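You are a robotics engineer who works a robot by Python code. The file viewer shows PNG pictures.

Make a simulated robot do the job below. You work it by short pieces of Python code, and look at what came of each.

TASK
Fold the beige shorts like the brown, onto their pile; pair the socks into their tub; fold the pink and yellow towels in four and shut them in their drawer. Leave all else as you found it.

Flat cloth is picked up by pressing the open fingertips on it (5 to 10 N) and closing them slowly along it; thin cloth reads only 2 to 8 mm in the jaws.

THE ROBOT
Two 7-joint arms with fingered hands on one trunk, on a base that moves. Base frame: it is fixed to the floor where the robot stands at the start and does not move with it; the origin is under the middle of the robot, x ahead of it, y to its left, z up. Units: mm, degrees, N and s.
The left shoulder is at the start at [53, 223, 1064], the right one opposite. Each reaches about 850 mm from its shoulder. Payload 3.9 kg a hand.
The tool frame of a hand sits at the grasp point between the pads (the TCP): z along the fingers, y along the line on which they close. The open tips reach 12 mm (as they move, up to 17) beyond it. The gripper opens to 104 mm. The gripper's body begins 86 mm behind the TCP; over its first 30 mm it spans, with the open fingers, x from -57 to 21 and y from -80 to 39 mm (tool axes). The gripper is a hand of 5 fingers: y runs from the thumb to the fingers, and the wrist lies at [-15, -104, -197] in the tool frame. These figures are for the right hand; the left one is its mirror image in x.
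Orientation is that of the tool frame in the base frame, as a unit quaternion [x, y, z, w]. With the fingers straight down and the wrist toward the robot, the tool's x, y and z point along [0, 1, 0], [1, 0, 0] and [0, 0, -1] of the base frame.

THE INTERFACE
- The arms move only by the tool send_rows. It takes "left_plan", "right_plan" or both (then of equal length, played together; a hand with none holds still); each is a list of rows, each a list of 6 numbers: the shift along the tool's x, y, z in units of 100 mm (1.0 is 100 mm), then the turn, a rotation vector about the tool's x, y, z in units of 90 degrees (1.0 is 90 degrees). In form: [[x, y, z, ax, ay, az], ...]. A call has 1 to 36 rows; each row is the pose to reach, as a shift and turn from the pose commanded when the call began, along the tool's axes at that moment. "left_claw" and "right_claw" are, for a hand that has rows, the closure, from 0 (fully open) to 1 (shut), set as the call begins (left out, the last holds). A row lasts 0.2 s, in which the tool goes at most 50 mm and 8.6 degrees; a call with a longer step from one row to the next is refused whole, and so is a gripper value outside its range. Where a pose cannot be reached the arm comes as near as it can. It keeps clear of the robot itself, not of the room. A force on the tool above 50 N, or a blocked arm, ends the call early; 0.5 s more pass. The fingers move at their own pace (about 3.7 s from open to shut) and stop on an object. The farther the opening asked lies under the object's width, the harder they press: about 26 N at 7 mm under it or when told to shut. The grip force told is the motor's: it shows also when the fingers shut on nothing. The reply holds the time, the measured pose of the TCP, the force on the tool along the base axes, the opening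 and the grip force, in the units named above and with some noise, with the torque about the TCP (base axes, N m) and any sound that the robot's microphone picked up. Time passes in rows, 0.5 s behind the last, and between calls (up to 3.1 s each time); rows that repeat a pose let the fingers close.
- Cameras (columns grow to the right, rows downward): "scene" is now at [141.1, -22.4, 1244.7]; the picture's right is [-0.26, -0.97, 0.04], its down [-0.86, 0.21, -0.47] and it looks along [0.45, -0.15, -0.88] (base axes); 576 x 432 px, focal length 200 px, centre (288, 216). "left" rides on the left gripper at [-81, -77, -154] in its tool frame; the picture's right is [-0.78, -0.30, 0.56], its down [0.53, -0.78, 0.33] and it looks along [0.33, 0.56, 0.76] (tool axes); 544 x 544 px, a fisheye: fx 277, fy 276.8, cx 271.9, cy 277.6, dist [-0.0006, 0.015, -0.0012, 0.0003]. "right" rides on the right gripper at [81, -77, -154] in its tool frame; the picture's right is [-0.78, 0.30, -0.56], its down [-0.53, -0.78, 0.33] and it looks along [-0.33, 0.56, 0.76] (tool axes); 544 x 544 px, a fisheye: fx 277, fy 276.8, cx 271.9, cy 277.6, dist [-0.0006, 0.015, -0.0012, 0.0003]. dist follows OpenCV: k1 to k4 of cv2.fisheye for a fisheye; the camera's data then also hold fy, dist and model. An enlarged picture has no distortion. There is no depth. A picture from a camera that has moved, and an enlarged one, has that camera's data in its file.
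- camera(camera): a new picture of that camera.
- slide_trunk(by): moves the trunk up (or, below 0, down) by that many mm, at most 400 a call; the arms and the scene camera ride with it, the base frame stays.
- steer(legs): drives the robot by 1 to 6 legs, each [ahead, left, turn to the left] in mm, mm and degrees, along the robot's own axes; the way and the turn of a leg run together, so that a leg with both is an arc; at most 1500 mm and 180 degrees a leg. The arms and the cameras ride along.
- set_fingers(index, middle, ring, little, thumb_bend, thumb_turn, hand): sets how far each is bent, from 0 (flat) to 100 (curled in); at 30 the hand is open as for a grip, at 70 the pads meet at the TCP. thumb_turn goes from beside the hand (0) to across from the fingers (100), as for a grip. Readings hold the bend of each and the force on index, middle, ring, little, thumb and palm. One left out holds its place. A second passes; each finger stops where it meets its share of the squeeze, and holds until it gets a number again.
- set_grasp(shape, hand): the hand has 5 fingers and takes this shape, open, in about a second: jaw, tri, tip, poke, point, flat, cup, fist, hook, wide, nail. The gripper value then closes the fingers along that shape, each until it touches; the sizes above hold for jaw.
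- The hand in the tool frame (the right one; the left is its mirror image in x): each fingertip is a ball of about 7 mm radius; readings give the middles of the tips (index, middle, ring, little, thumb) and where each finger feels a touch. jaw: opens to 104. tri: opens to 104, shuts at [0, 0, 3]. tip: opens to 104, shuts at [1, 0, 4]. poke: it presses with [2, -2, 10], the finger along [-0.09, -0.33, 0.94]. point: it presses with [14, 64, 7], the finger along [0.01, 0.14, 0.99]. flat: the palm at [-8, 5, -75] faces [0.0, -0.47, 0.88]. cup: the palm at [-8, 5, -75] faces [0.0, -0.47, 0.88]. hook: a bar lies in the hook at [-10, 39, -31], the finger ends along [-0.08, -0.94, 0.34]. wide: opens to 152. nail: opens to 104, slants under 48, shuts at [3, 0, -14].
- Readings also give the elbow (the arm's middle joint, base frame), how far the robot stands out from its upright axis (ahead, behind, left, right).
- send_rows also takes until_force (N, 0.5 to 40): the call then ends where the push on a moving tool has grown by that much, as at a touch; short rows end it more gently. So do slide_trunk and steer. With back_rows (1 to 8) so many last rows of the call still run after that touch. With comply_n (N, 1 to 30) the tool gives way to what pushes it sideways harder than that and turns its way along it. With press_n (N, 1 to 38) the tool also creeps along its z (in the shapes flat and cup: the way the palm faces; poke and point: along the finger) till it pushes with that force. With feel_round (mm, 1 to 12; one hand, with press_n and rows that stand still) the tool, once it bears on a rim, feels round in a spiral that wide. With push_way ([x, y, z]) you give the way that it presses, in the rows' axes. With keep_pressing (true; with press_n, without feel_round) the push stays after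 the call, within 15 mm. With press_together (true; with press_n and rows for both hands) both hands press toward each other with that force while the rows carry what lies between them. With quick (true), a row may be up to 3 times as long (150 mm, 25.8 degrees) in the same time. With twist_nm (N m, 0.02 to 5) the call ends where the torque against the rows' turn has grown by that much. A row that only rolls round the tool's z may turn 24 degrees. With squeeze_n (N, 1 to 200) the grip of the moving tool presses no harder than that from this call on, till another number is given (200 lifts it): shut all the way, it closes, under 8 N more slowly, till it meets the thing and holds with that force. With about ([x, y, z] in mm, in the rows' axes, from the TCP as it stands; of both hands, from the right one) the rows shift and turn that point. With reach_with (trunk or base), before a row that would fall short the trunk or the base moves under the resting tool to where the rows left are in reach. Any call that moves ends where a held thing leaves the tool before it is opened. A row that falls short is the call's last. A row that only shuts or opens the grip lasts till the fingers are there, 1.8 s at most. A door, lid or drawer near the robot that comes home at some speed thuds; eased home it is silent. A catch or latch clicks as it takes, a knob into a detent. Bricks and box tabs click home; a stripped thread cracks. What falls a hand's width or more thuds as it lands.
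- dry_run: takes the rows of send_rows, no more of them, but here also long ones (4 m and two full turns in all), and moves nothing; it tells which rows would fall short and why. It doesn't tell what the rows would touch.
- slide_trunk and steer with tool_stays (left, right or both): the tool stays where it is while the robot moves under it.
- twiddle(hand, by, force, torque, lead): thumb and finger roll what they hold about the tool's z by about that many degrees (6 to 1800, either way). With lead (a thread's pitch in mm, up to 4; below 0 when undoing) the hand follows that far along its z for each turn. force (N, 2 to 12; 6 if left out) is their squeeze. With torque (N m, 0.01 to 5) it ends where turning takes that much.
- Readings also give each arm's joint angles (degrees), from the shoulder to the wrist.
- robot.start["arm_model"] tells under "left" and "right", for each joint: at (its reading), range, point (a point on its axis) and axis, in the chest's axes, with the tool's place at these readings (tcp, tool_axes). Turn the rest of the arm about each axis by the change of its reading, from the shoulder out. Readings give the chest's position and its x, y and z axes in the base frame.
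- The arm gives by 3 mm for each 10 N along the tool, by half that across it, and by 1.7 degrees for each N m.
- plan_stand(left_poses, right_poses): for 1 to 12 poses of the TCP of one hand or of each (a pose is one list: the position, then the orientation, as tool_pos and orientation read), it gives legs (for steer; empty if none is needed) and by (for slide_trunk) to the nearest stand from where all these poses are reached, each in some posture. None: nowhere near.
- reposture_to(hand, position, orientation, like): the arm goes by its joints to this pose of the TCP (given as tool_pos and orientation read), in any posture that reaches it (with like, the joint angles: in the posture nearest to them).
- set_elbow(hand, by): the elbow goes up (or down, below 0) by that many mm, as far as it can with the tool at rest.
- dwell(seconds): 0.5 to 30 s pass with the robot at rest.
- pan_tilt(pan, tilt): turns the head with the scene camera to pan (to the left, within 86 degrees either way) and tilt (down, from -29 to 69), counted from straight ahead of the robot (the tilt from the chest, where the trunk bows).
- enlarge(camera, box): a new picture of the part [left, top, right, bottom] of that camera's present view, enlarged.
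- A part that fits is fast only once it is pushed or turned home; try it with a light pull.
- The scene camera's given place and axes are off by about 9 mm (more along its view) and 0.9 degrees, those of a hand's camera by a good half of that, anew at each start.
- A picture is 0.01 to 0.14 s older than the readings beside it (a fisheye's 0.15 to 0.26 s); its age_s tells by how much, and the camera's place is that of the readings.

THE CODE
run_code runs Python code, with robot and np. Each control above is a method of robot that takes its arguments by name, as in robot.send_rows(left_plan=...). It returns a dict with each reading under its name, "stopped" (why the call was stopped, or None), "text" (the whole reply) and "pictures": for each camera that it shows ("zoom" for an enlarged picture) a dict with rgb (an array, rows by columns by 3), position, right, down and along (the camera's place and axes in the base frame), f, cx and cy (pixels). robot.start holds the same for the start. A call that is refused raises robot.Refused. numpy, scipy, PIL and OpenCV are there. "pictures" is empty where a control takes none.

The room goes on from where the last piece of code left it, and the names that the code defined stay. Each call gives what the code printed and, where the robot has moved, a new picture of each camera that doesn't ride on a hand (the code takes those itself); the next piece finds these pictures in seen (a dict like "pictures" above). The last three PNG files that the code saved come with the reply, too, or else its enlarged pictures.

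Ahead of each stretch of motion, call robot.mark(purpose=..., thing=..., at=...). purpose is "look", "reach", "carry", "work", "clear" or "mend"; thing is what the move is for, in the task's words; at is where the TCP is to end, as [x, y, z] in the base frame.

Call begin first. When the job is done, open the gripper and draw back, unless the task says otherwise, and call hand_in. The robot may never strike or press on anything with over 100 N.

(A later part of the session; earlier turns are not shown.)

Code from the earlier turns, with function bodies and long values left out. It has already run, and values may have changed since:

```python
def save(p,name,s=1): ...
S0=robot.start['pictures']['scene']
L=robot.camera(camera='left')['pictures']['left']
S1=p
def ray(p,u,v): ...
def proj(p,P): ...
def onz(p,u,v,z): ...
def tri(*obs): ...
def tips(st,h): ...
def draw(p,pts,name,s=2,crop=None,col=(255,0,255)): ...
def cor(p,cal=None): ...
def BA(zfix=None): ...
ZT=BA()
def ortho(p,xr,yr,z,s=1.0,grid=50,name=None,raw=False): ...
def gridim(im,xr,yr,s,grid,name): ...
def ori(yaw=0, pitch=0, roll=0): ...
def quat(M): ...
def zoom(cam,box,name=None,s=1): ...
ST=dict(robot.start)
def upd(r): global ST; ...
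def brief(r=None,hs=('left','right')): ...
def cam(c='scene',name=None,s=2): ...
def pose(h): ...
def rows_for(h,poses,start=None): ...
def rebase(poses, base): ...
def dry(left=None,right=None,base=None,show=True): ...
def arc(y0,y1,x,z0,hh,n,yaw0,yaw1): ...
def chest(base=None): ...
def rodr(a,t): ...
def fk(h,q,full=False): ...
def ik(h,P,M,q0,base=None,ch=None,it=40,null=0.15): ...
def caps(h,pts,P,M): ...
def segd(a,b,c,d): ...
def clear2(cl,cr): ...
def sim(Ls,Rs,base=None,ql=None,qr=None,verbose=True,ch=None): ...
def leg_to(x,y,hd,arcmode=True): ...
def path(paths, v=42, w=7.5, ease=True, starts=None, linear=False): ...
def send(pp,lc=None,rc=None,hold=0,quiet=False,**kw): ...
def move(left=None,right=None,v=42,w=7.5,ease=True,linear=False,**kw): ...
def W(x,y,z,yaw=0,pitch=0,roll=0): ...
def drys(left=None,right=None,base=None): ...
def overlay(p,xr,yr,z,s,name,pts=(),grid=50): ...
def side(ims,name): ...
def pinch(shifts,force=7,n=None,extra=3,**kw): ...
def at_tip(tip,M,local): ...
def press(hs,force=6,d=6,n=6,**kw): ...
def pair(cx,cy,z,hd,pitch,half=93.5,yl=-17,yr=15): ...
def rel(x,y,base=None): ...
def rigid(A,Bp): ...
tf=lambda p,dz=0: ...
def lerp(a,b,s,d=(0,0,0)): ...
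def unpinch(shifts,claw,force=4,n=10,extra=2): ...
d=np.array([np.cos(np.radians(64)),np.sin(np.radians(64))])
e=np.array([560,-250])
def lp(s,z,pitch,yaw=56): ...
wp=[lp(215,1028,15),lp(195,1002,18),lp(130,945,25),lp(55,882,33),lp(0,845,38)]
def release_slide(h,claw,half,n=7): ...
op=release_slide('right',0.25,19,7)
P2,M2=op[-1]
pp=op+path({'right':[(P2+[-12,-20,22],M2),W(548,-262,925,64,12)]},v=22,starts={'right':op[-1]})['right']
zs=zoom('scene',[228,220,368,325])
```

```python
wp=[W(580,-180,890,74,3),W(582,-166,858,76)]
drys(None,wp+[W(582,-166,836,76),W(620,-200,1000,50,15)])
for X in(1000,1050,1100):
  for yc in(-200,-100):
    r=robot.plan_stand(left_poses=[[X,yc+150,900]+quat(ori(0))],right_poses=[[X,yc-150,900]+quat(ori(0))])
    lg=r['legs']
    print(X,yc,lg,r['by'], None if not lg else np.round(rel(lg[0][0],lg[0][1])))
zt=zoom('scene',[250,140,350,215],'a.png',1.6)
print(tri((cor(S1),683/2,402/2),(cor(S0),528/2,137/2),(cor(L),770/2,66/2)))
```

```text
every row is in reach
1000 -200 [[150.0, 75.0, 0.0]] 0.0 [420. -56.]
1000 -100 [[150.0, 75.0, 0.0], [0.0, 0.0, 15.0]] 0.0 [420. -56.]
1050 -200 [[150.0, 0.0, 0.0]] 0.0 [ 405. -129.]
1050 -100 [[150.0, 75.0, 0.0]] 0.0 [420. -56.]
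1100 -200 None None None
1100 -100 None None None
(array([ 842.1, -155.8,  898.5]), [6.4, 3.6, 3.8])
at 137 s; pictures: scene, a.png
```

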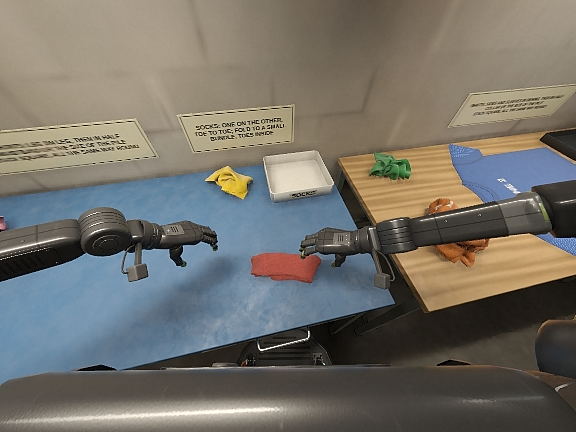

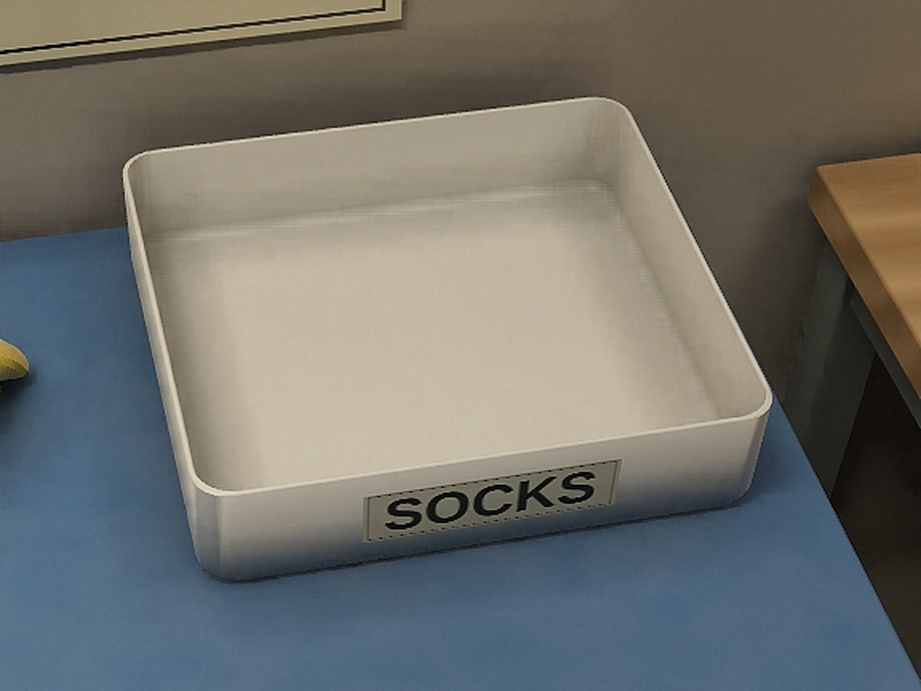

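```python
robot.mark(purpose="reach", thing="socks, middle of the folded pair", at=[582,-166,840])
r=move(right=wp,rc=0.25,v=30)
r=press(['right'],8,13,6,rc=0.25)
robot.mark(purpose="work", thing="socks: fold to a bundle, toes inside", at=[600,-175,960])
r=pinch({'right':[0,0,0]},force=9)
r=move(right=[W(585,-168,900,75),W(615,-180,975,68,10)],v=25)
zs=zoom('scene',[228,180,368,285],'a.png',1.8)
pr=cam('right','c.png',1.5); pl=cam('left','b.png',1.5)
```

```text
t 138.8 stopped None base [257.9, -100.4, -11.1] chest [227.4, -91.7, 1263.5]
  right [580.8, -165.6, 858.0] F [-0.4, 0.6, -0.1] gap 76.6 grip 0.1 ff [0.0, 0.1, 0.0, 0.0, 0.0, 0.0] q [98, 16, -142, 107, 43, -4, 42]
   ["right joints allow a turn about the tool's z of: [160.0, 0.0]"]
t 140.5 stopped None base [257.9, -100.4, -11.1] chest [226.6, -91.7, 1263.6]
  right [581.0, -165.4, 837.0] F [-0.3, -1.0, 8.7] gap 78.1 grip 0.2 ff [0.0, 0.1, 0.0, 0.0, 0.0, 0.1] q [94, 16, -142, 104, 41, -4, 40]
   ['left_mean force: [-0.28, 0.15, 0.13]', 'right_mean force: [-0.25, -0.31, 6.31]', "right joints allow a turn about the tool's z of: [160.0, 0.0]"]
   off right [ 0.2  0.2 -8. ]
t 147.7 stopped None base [257.9, -100.4, -11.1] chest [226.4, -91.4, 1263.5]
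  right [580.3, -165.4, 838.0] F [-1.4, 0.5, 8.4] gap 0.1 grip 25.9 ff [0.0, 0.0, 0.0, 0.0, 0.1, 0.1] q [94, 16, -142, 104, 42, -4, 40]
   ['left_mean force: [-0.35, 0.12, 0.16]', 'right_mean force: [-1.11, 0.08, 9.07]', "right joints allow a turn about the tool's z of: [160.0, 0.0]"]
t 149.9 stopped None base [257.9, -100.4, -11.1] chest [227.3, -91.8, 1263.5]
  right [614.7, -180.8, 970.7] F [-0.4, 0.2, -0.5] gap 0.0 grip 26.1 ff [0.1, 0.0, 0.0, 0.0, 0.0, 0.0] q [111, 28, -140, 115, 47, 0, 45]
   ["right joints allow a turn about the tool's z of: [150.0, -10.0]"]
   off right [-0.3 -0.8 -4.3]
at 151 s; pictures: scene, a.png, c.png, b.png
```

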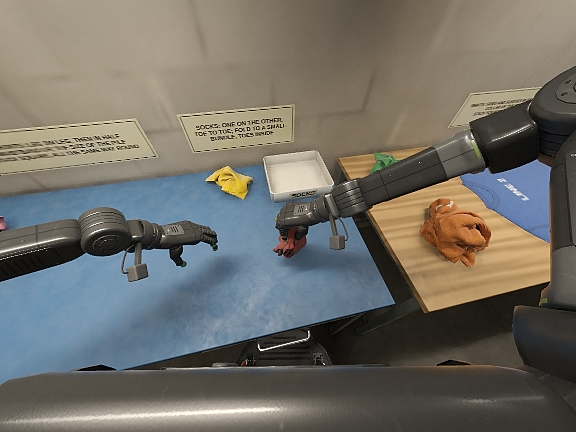

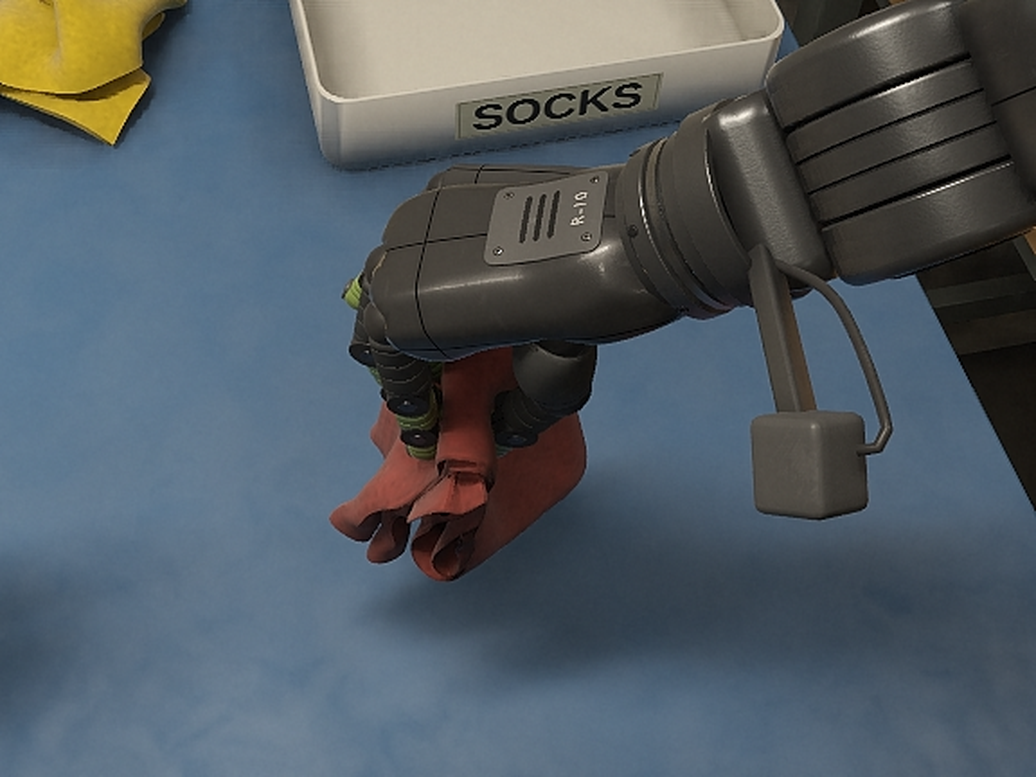

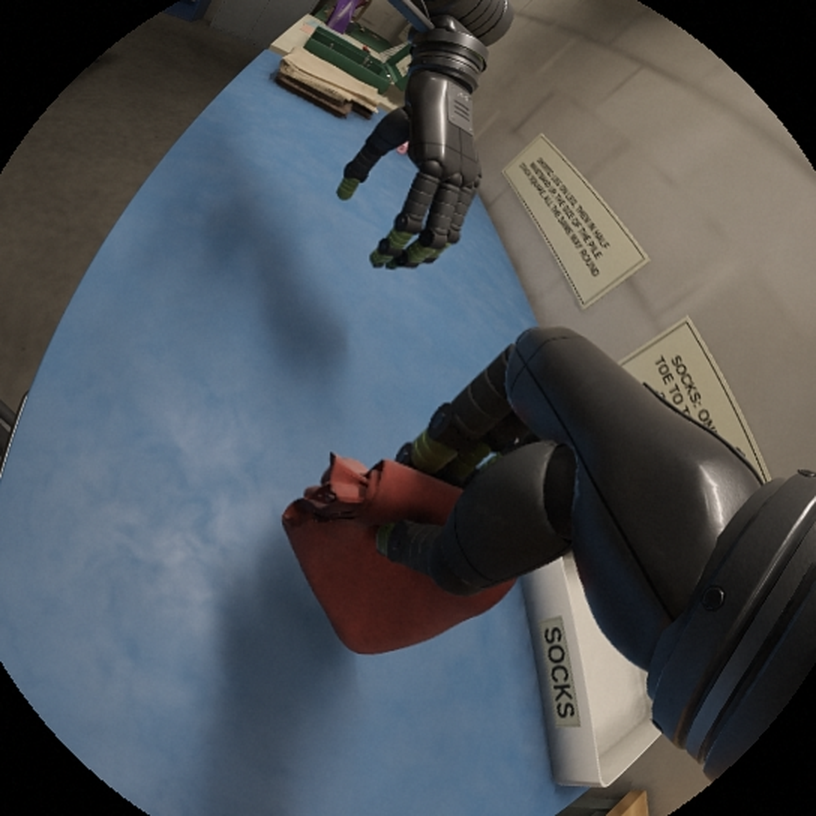

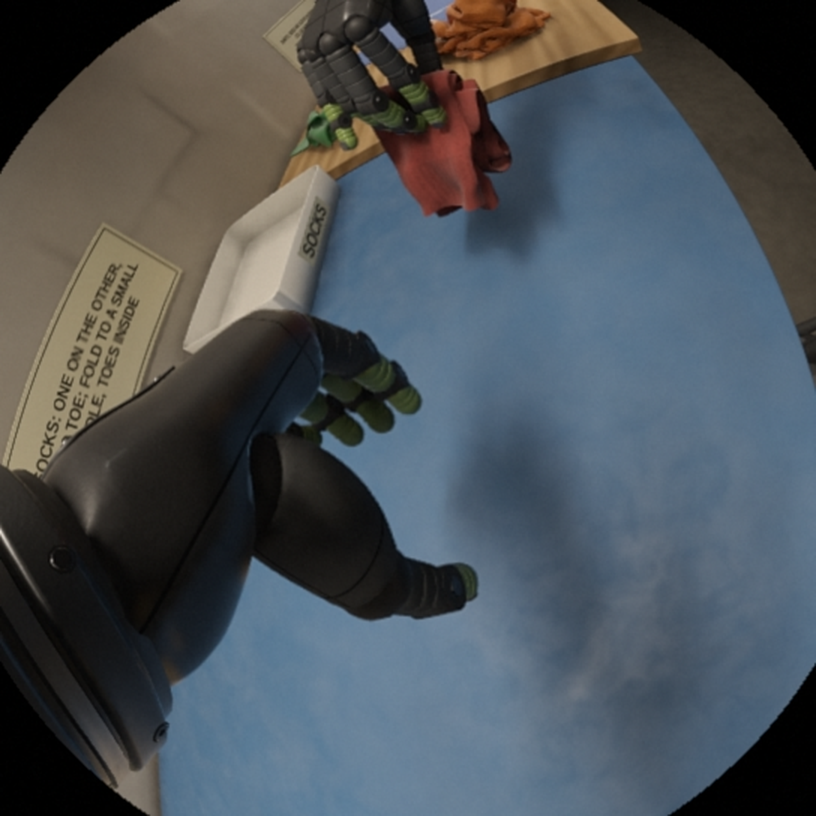

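```python
B=[365,-85,6]
yw=22; d=np.array([np.cos(np.radians(yw)),np.sin(np.radians(yw))]); e=np.array([1002,-312])
def lp(s,z,pitch,yaw=yw): return W(*(e+d*s),z,yaw,pitch)
tubw=[W(880,-190,1005,40,20),lp(70,975,24),lp(84,915,22),lp(48,880,26),lp(0,853,30)]
drys(None,tubw,B)
robot.mark(purpose="carry", thing="sock bundle into the tub", at=[1002,-312,853])
r=upd(robot.steer(legs=[leg_to(*B)])); brief(r)
drys(None,tubw); print(sim(None,tubw))
zs=zoom('scene',[228,130,428,280]); side([ortho(zs,(840,1200),(-500,-120),ZT+3,1.6,50),ortho(zs,(840,1200),(-500,-120),882,1.6,50)],'a.png')
```

```text
every row is in reach
t 152.5 stopped None base [361.1, -82.0, 6.0] chest [334.4, -84.4, 1263.5]
  left [662.0, 187.5, 947.6] F [-0.3, 0.2, 0.2] gap 71.2 grip 0.0 ff [0.0, 0.1, 0.0, 0.0, 0.1, 0.0] q [85, 80, -110, 129, 74, -34, -2]
  right [731.3, -55.4, 970.4] F [-0.2, 0.1, -0.2] gap 0.0 grip 25.9 ff [0.0, 0.0, 0.0, 0.0, 0.0, 0.1] q [110, 28, -139, 115, 47, 0, 45]
every row is in reach
0 r e0 q[64, 60, -79, 113, 44, -33, 36] el[590, -555, 1189]  clr 999
1 r e0 q[59, 44, -64, 70, 56, -25, 15] el[636, -491, 1144]  clr 999
2 r e0 q[53, 35, -55, 57, 61, -24, -2] el[642, -450, 1106]  clr 999
3 r e0 q[42, 38, -50, 64, 55, -17, 0] el[605, -471, 1076]  clr 999
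4 r e0 q[31, 42, -45, 72, 47, -9, 7] el[559, -496, 1056]  clr 999
(np.float64(0.0), np.float64(31.2), np.float64(999.0))
at 153 s; pictures: scene, a.png
```

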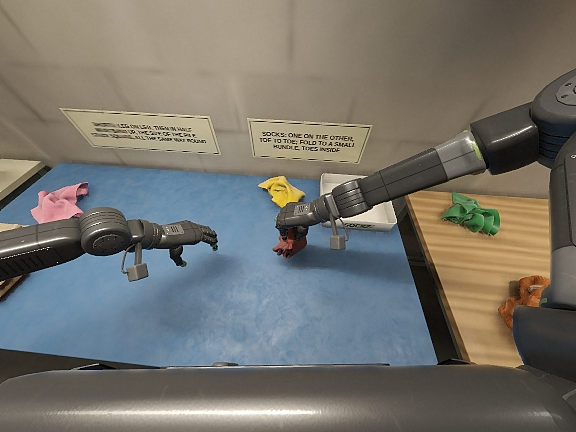

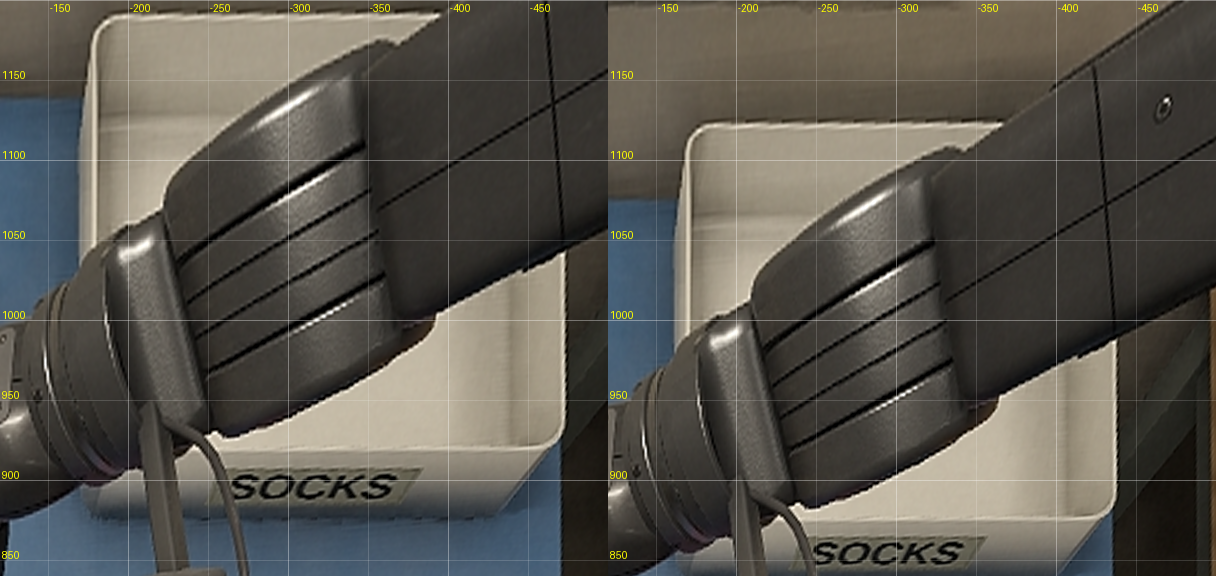

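```python
print(ST['right_fingertips'],ST['right_bend'])
e=np.array([990,-312])
tubw=[W(880,-190,1005,40,20),lp(58,975,22),lp(72,916,20),lp(42,882,25),lp(0,855,29)]
for P,M in tubw: print((P+np.array(ST['right_fingertips'])@M.T).round().tolist())
print('wall',tri((cor(S1),553/2,333/2),(cor(L),394/2,171/2),(cor(S0),329/2,43/2)))
```

```text
[[6.0, 2.0, 4.2], [-12.2, 2.8, 5.3], [-28.1, 2.0, 1.3], [-43.2, 39.4, -11.8], [-1.2, -20.2, 3.3]] [70.0, 71.0, 71.0, 45.0, 62.0, 100.0]
[[879.0, -183.0, 1002.0], [891.0, -196.0, 1001.0], [900.0, -210.0, 1004.0], [933.0, -202.0, 1030.0], [867.0, -202.0, 995.0]]
[[1045.0, -283.0, 972.0], [1053.0, -300.0, 971.0], [1056.0, -315.0, 975.0], [1090.0, -318.0, 1001.0], [1028.0, -298.0, 964.0]]
[[1058.0, -278.0, 913.0], [1065.0, -295.0, 912.0], [1069.0, -310.0, 915.0], [1104.0, -313.0, 941.0], [1041.0, -293.0, 906.0]]
[[1030.0, -289.0, 879.0], [1038.0, -306.0, 878.0], [1042.0, -321.0, 882.0], [1074.0, -325.0, 909.0], [1014.0, -304.0, 870.0]]
[[991.0, -305.0, 852.0], [999.0, -321.0, 852.0], [1003.0, -337.0, 855.0], [1033.0, -341.0, 884.0], [976.0, -319.0, 842.0]]
wall (array([1148.2,  133.5,  922. ]), [2.9, 1.0, 3.7])
at 153 s; pictures: none, as the robot has not moved
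```

```python
tubw[-1]=lp(0,849,30)
robot.mark(purpose="carry", thing="sock bundle into the tub", at=[990,-312,849])
p1=path({'right':tubw[:2]},v=40)['right']; p2=path({'right':tubw[2:]},v=16,starts={'right':tubw[1]})['right']
r=send({'right':p1+p2})
zs=zoom('scene',[310,150,410,225],'a.png',1.8)
pr=cam('right','c.png',1.5); pl=cam('left')
```

```text
t 158.2 stopped None base [361.1, -82.0, 6.0] chest [332.7, -85.7, 1262.7]
  right [989.4, -313.5, 853.2] F [1.3, 1.2, 6.0] gap 0.0 grip 26.0 ff [0.0, 0.1, 0.0, 0.0, 0.0, 0.0] q [35, 48, -57, 76, -1, -7, 62]
   ["right joints allow a turn about the tool's z of: [210.0, -290.0]"]
   off right [-0.6 -1.5  4.2]
at 158 s; pictures: scene, a.png, c.png
```

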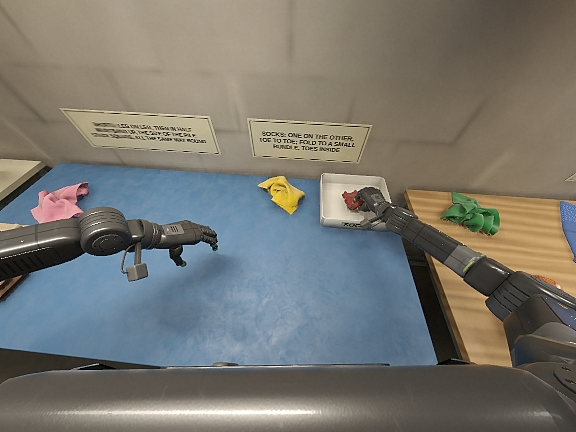

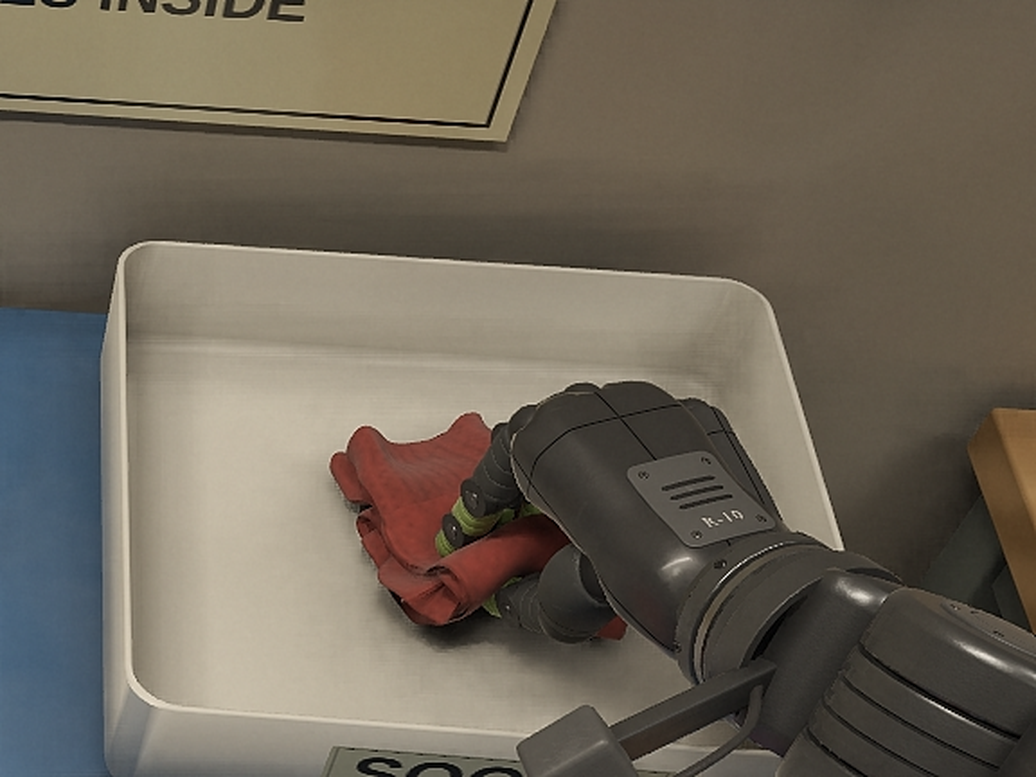

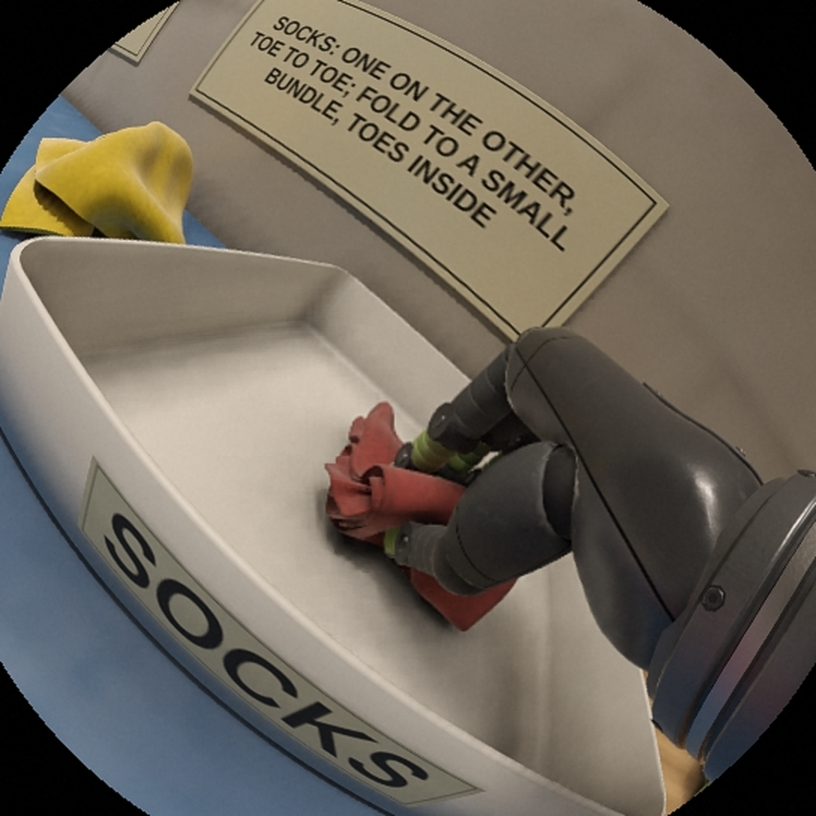

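```python
z1=zoom('right',[200,250,370,430],'a.png',1.8)
z2=zoom('scene',[335,182,385,220],'b.png',1.8)
print(onz(cor(z2),1,1,830), onz(cor(pr),465/1.5,630/1.5,828), onz(cor(zs),618/1.8,637/1.8,828), onz(cor(pr),410/1.5,580/1.5,828),onz(cor(pr),515/1.5,585/1.5,835))
```

```text
[1127.61793888 -237.13405496  830.        ] [ 968.65801114 -375.61388441  828.        ] [ 969.44880987 -371.04366134  828.        ] [ 971.84075548 -339.78058806  828.        ] [1019.86819046 -398.84482477  835.        ]
at 158 s; pictures: a.png, b.png
```

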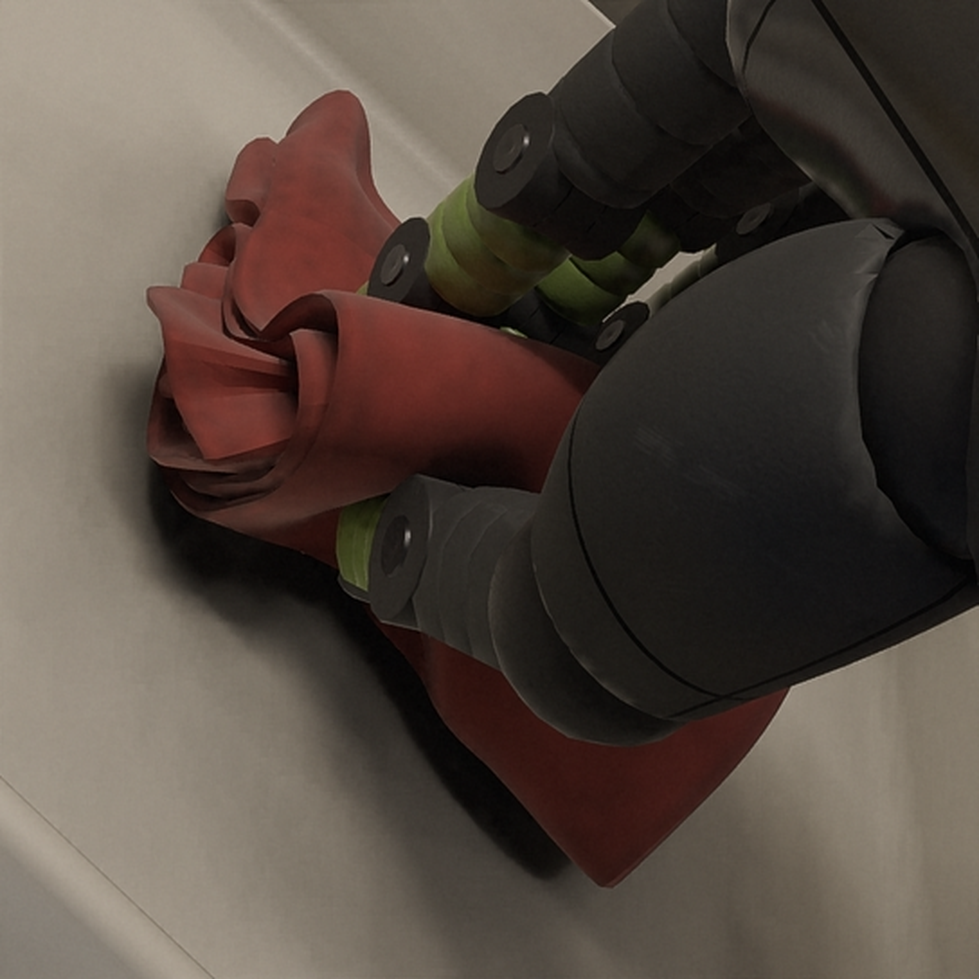

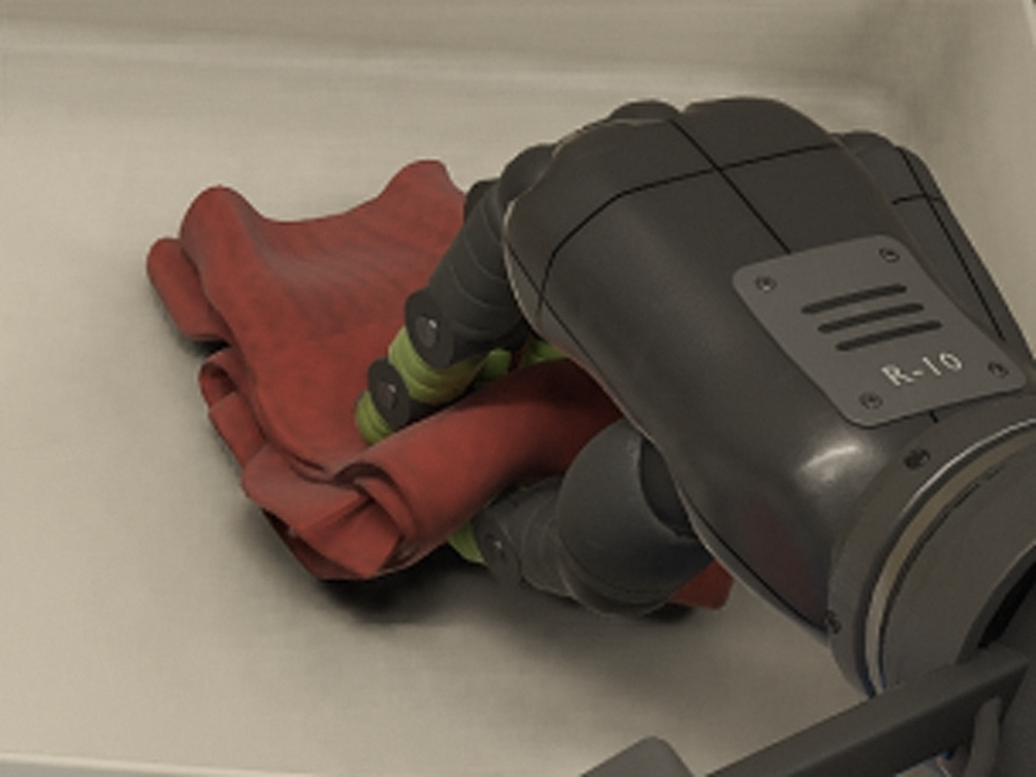

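```python
wp=[W(1005,-298,900,22,32),W(1050,-250,935,24,52)]
wq=[W(1042,-260,902,24,52),W(1018,-292,876,24,43),W(1000,-316,858,24,32)]
drys(None,wp+wq)
for P,M in wp+wq: print((P+np.array([[21,-80,-86],[-57,-80,-86],[81,-77,-154],[-43,50,-12],[0,39,-86]])@M.T).round().tolist())
robot.mark(purpose="mend", thing="sock bundle: lay it down again", at=[1050,-250,935])
r=move(right=wp,v=20)
zs=zoom('scene',[300,150,400,225],'a.png',1.8)
z1=zoom('right',[160,240,380,460],'b.png',1.6)
zl=zoom('left',[150,0,350,200],'c.png',1.6)
```

```text
every row is in reach
[[892.0, -321.0, 931.0], [921.0, -393.0, 931.0], [838.0, -278.0, 990.0], [1055.0, -324.0, 937.0], [993.0, -303.0, 994.0]]
[[935.0, -278.0, 925.0], [966.0, -350.0, 925.0], [863.0, -245.0, 969.0], [1087.0, -281.0, 982.0], [1010.0, -268.0, 1019.0]]
[[927.0, -288.0, 892.0], [958.0, -360.0, 892.0], [855.0, -255.0, 936.0], [1079.0, -291.0, 949.0], [1002.0, -278.0, 986.0]]
[[902.0, -320.0, 884.0], [934.0, -392.0, 884.0], [838.0, -284.0, 936.0], [1061.0, -320.0, 919.0], [990.0, -304.0, 965.0]]
[[888.0, -343.0, 889.0], [920.0, -414.0, 889.0], [833.0, -302.0, 948.0], [1050.0, -341.0, 895.0], [989.0, -321.0, 952.0]]
t 160.8 stopped None base [361.1, -82.0, 6.0] chest [333.4, -85.7, 1262.7]
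  right [1050.1, -249.3, 930.5] F [0.2, 0.1, 0.0] gap 0.0 grip 26.2 ff [0.0, 0.0, 0.0, 0.0, 0.0, 0.1] q [29, 29, -30, 68, -14, 7, 52]
   ["right joints allow a turn about the tool's z of: [60.0, -280.0]"]
   off right [ 0.1  0.7 -4.5]
at 162 s; pictures: scene, a.png, b.png, c.png
```

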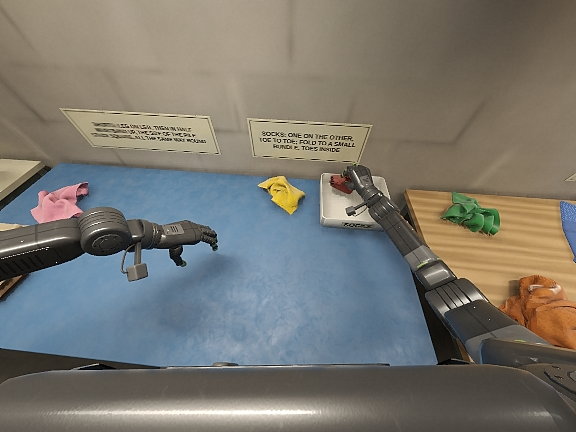

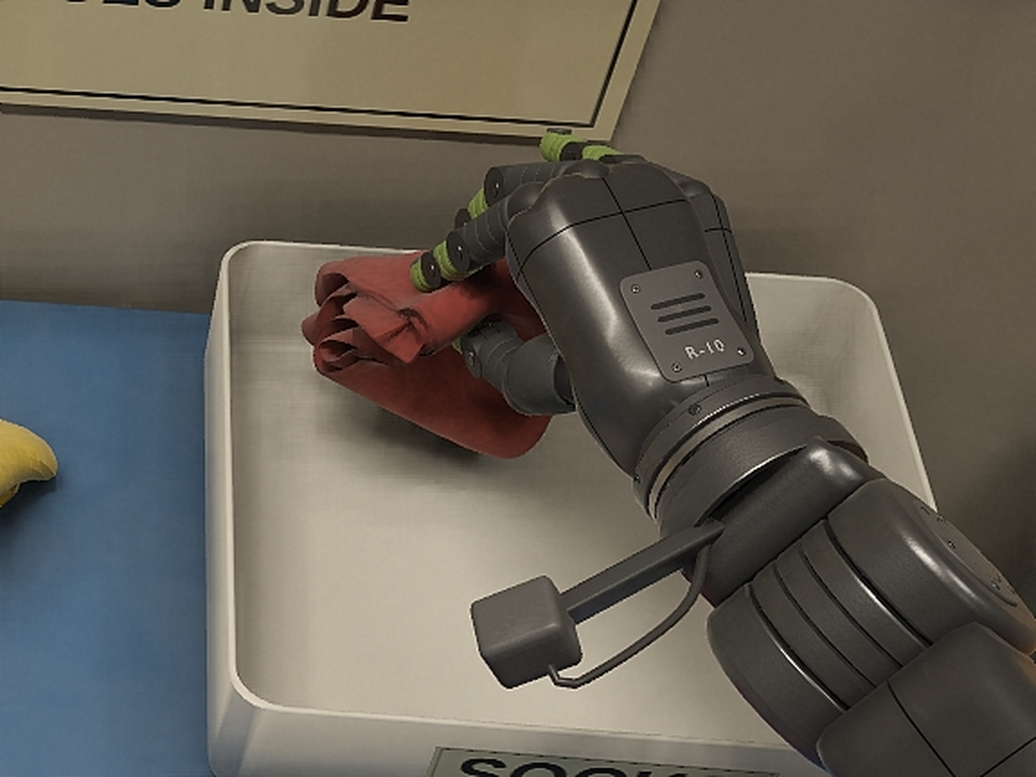

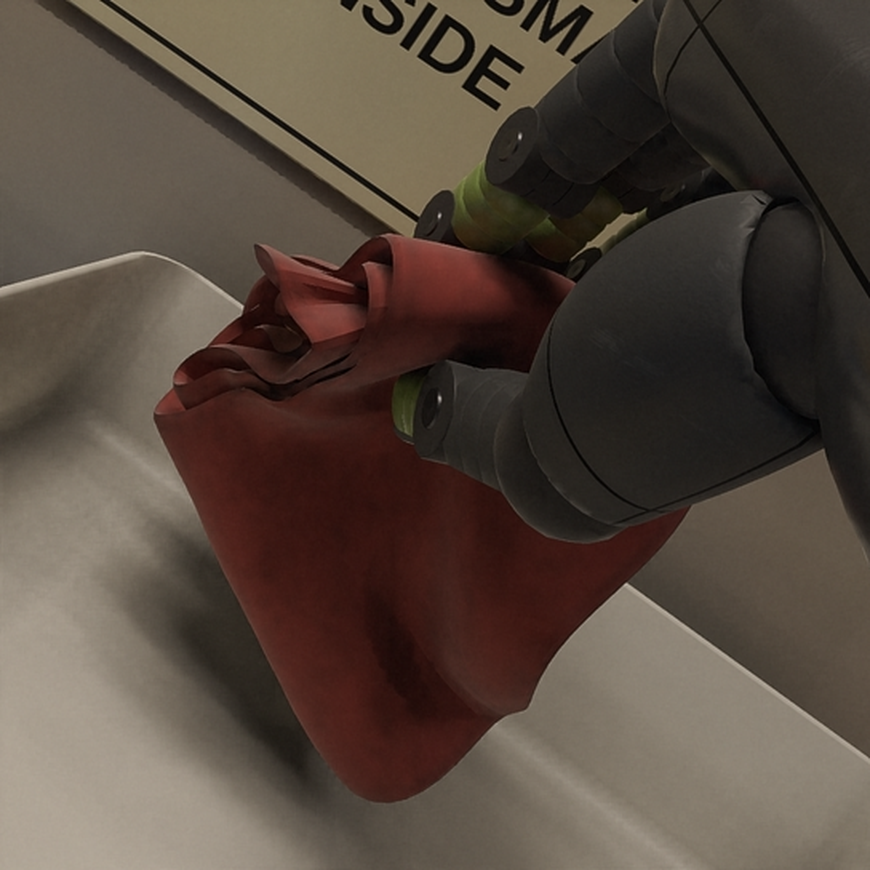

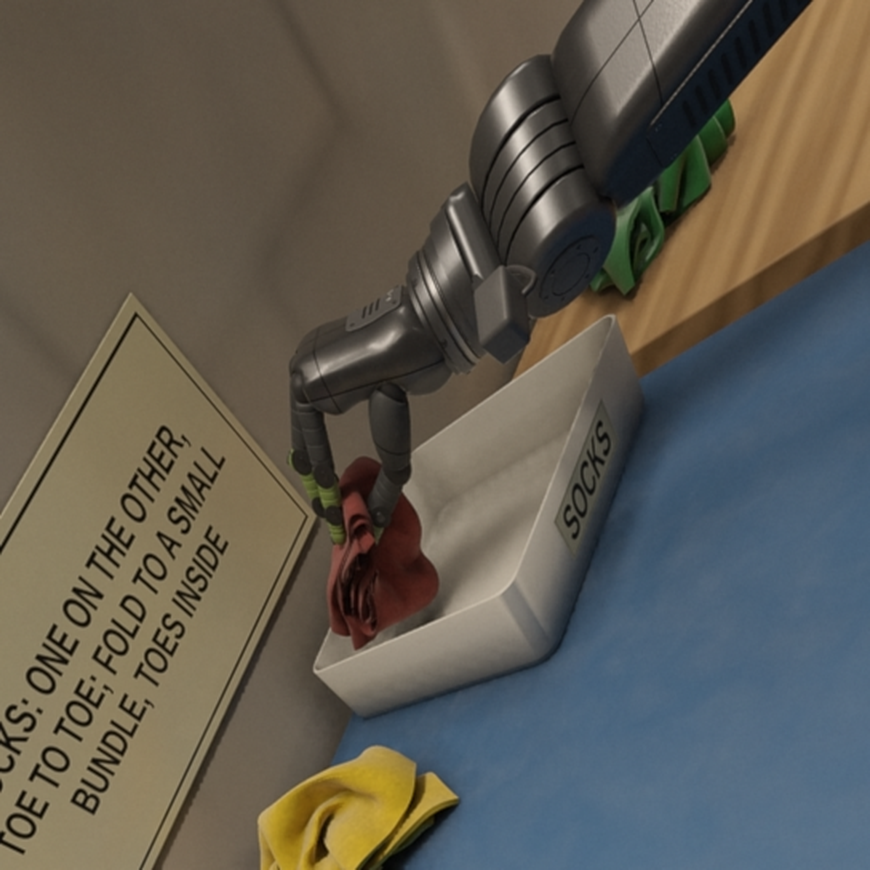

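```python
print(tri((cor(zs),505/1.8,456/1.8),(cor(z1),385/1.6,800/1.6),(cor(zl),436/1.6,597/1.6)))
print(tri((cor(zs),318/1.8,370/1.8),(cor(z1),156/1.6,415/1.6),(cor(zl),360/1.6,648/1.6)))
```

```text
(array([1063.7, -297.5,  827.1]), [2.8, 3.5, 3.4])
(array([1077.3, -206.8,  861.8]), [7.8, 2.9, 9.9])
at 162 s; pictures: none, as the robot has not moved
```

```python
wq=[W(1032,-270,920,26,52),W(1010,-298,888,27,44),W(994,-320,860,28,31)]
robot.mark(purpose="mend", thing="sock bundle: lay it down again", at=[994,-320,860])
r=move(right=wq,v=14)
zs=zoom('scene',[320,165,400,225],'a.png',1.8)
z1=zoom('right',[160,240,380,460],'b.png',1.6)
```

```text
t 164.1 stopped None base [361.1, -82.0, 6.0] chest [333.1, -86.1, 1263.4]
  right [994.2, -319.9, 861.0] F [0.1, 0.6, 1.0] gap 0.0 grip 26.2 ff [0.0, 0.0, 0.0, 0.1, 0.0, 0.1] q [41, 50, -64, 71, -12, 3, 76]
   ["right joints allow a turn about the tool's z of: [210.0, -90.0]"]
at 165 s; pictures: scene, a.png, b.png
```

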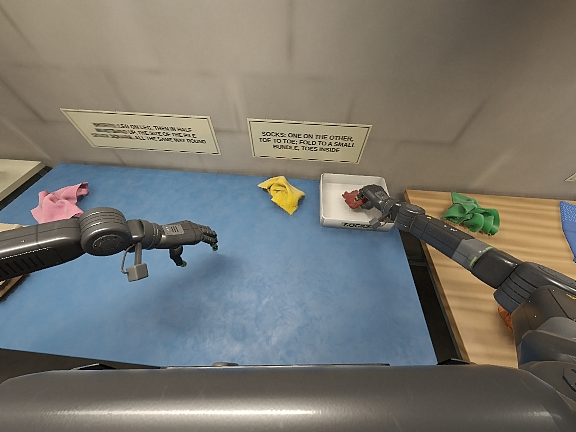

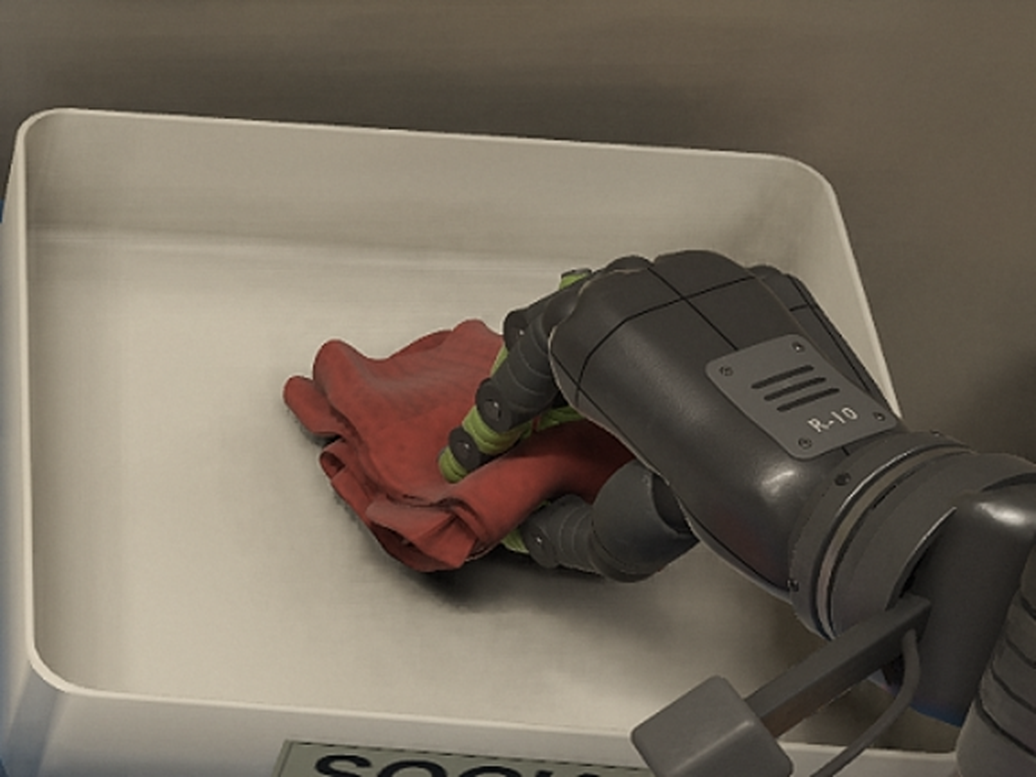

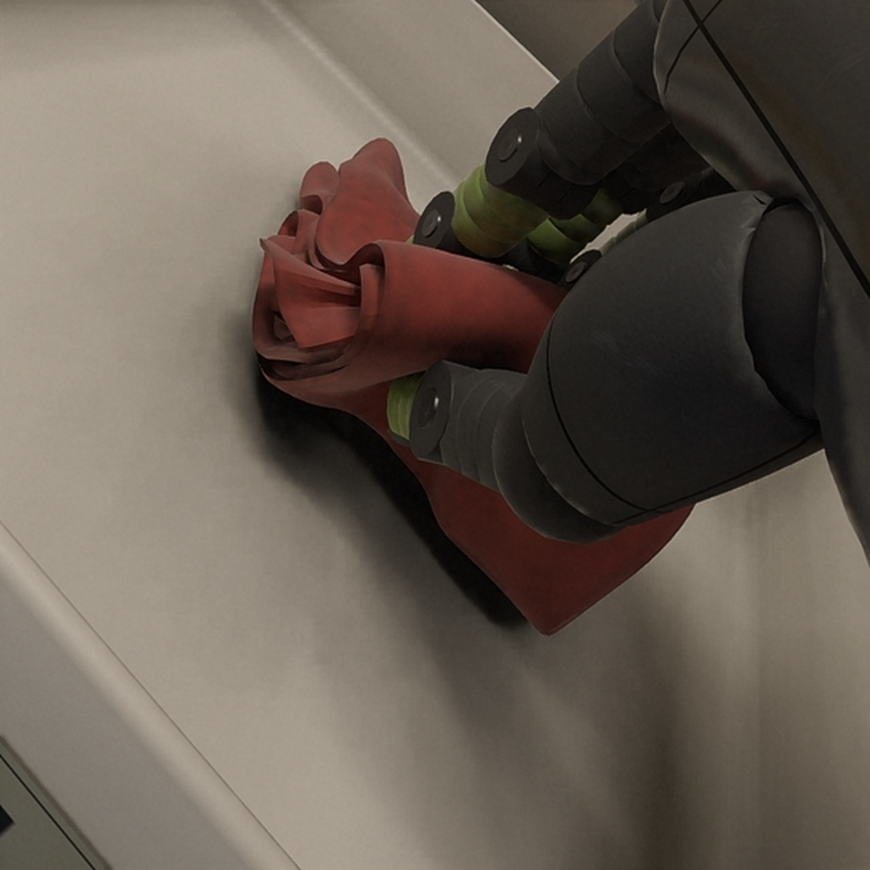

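```python
robot.mark(purpose="clear", thing="sock bundle in the tub", at=[900,-260,1000])
P,M=pose('right')
op=[(P+M[:,1]*8*(i+1)/8,M) for i in range(8)]
pp=op+path({'right':[W(982,-326,885,28,18),W(965,-325,960,28,12),W(860,-230,1010,25,12)]},v=25,starts={'right':op[-1]})['right']
r=send({'right':pp},rc=0.4)
zs=zoom('scene',[315,165,405,232],'a.png',1.8)
pr=cam('right','b.png',1.6)
```

```text
t 170.1 stopped None base [361.1, -82.0, 6.0] chest [333.2, -86.1, 1263.1]
  right [860.0, -229.4, 1010.3] F [-0.1, -0.1, 0.1] gap 62.6 grip 0.0 ff [0.0, 0.0, 0.1, 0.0, 0.1, 0.0] q [103, 59, -122, 120, 35, -40, 73]
   ["right joints allow a turn about the tool's z of: [120.0, -20.0]"]
at 170 s; pictures: scene, a.png, b.png
```

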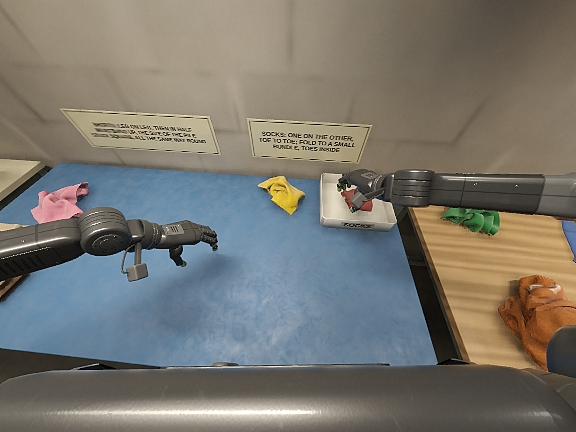

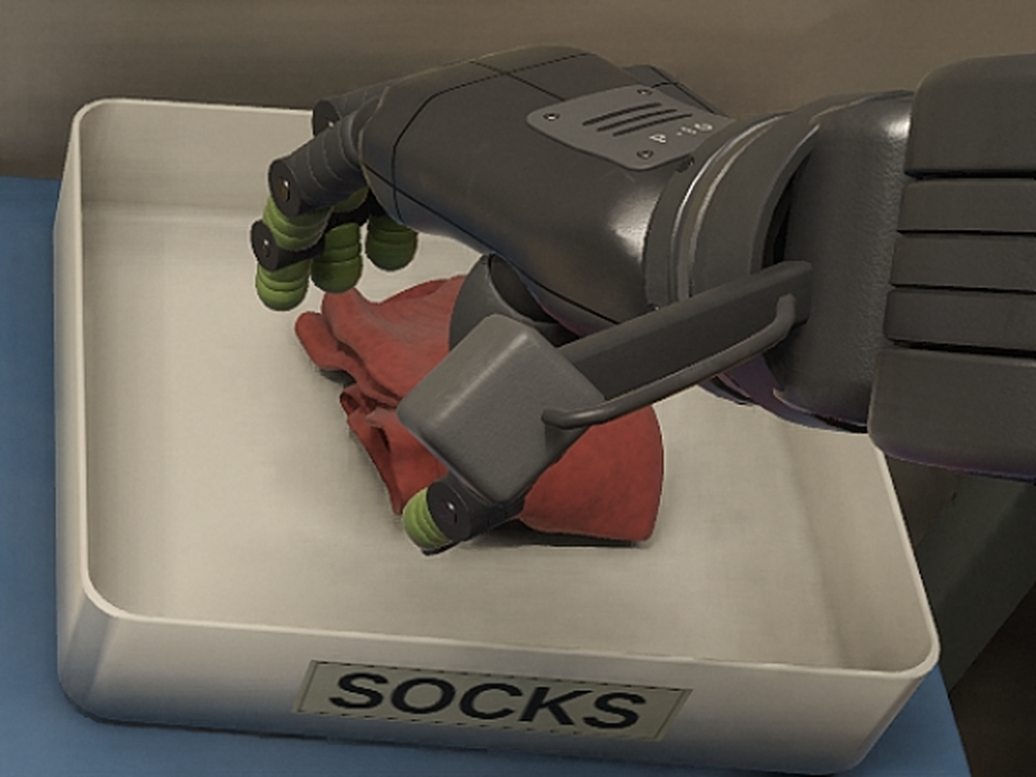

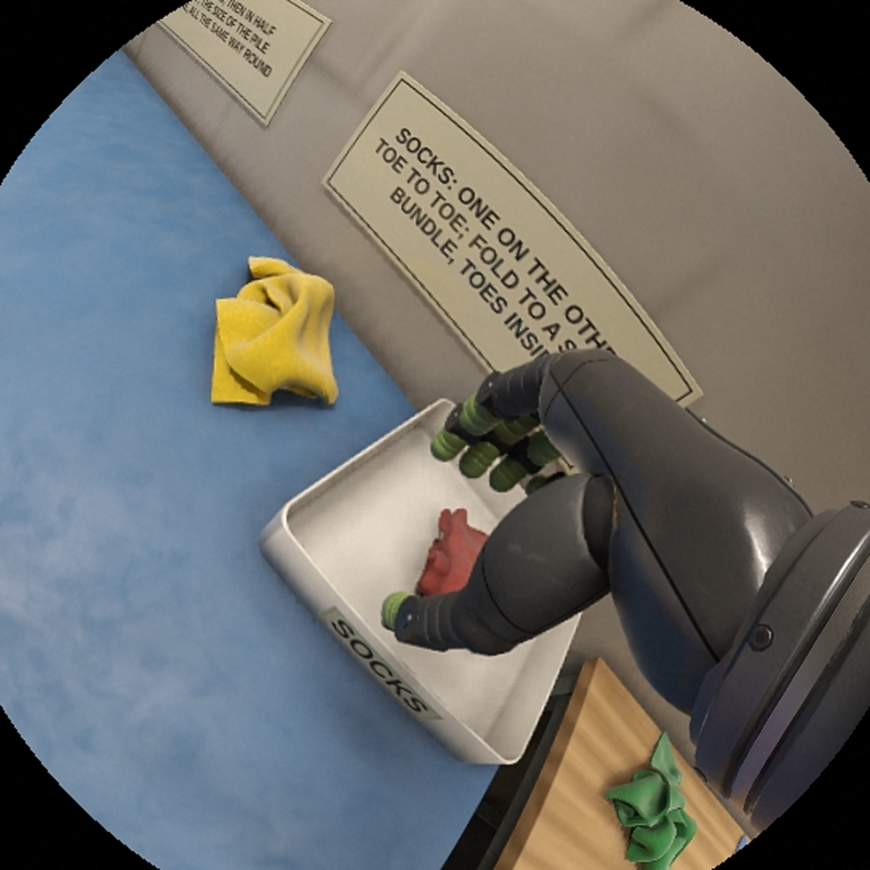

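```python
zy2=zoom('scene',[248,168,316,219],'a.png',2)
zy3=zoom('right',[110,145,235,270],'b.png',1.8)
pl=cam('left','c.png',1.5)
```

```text
at 170 s; pictures: a.png, b.png, c.png
```

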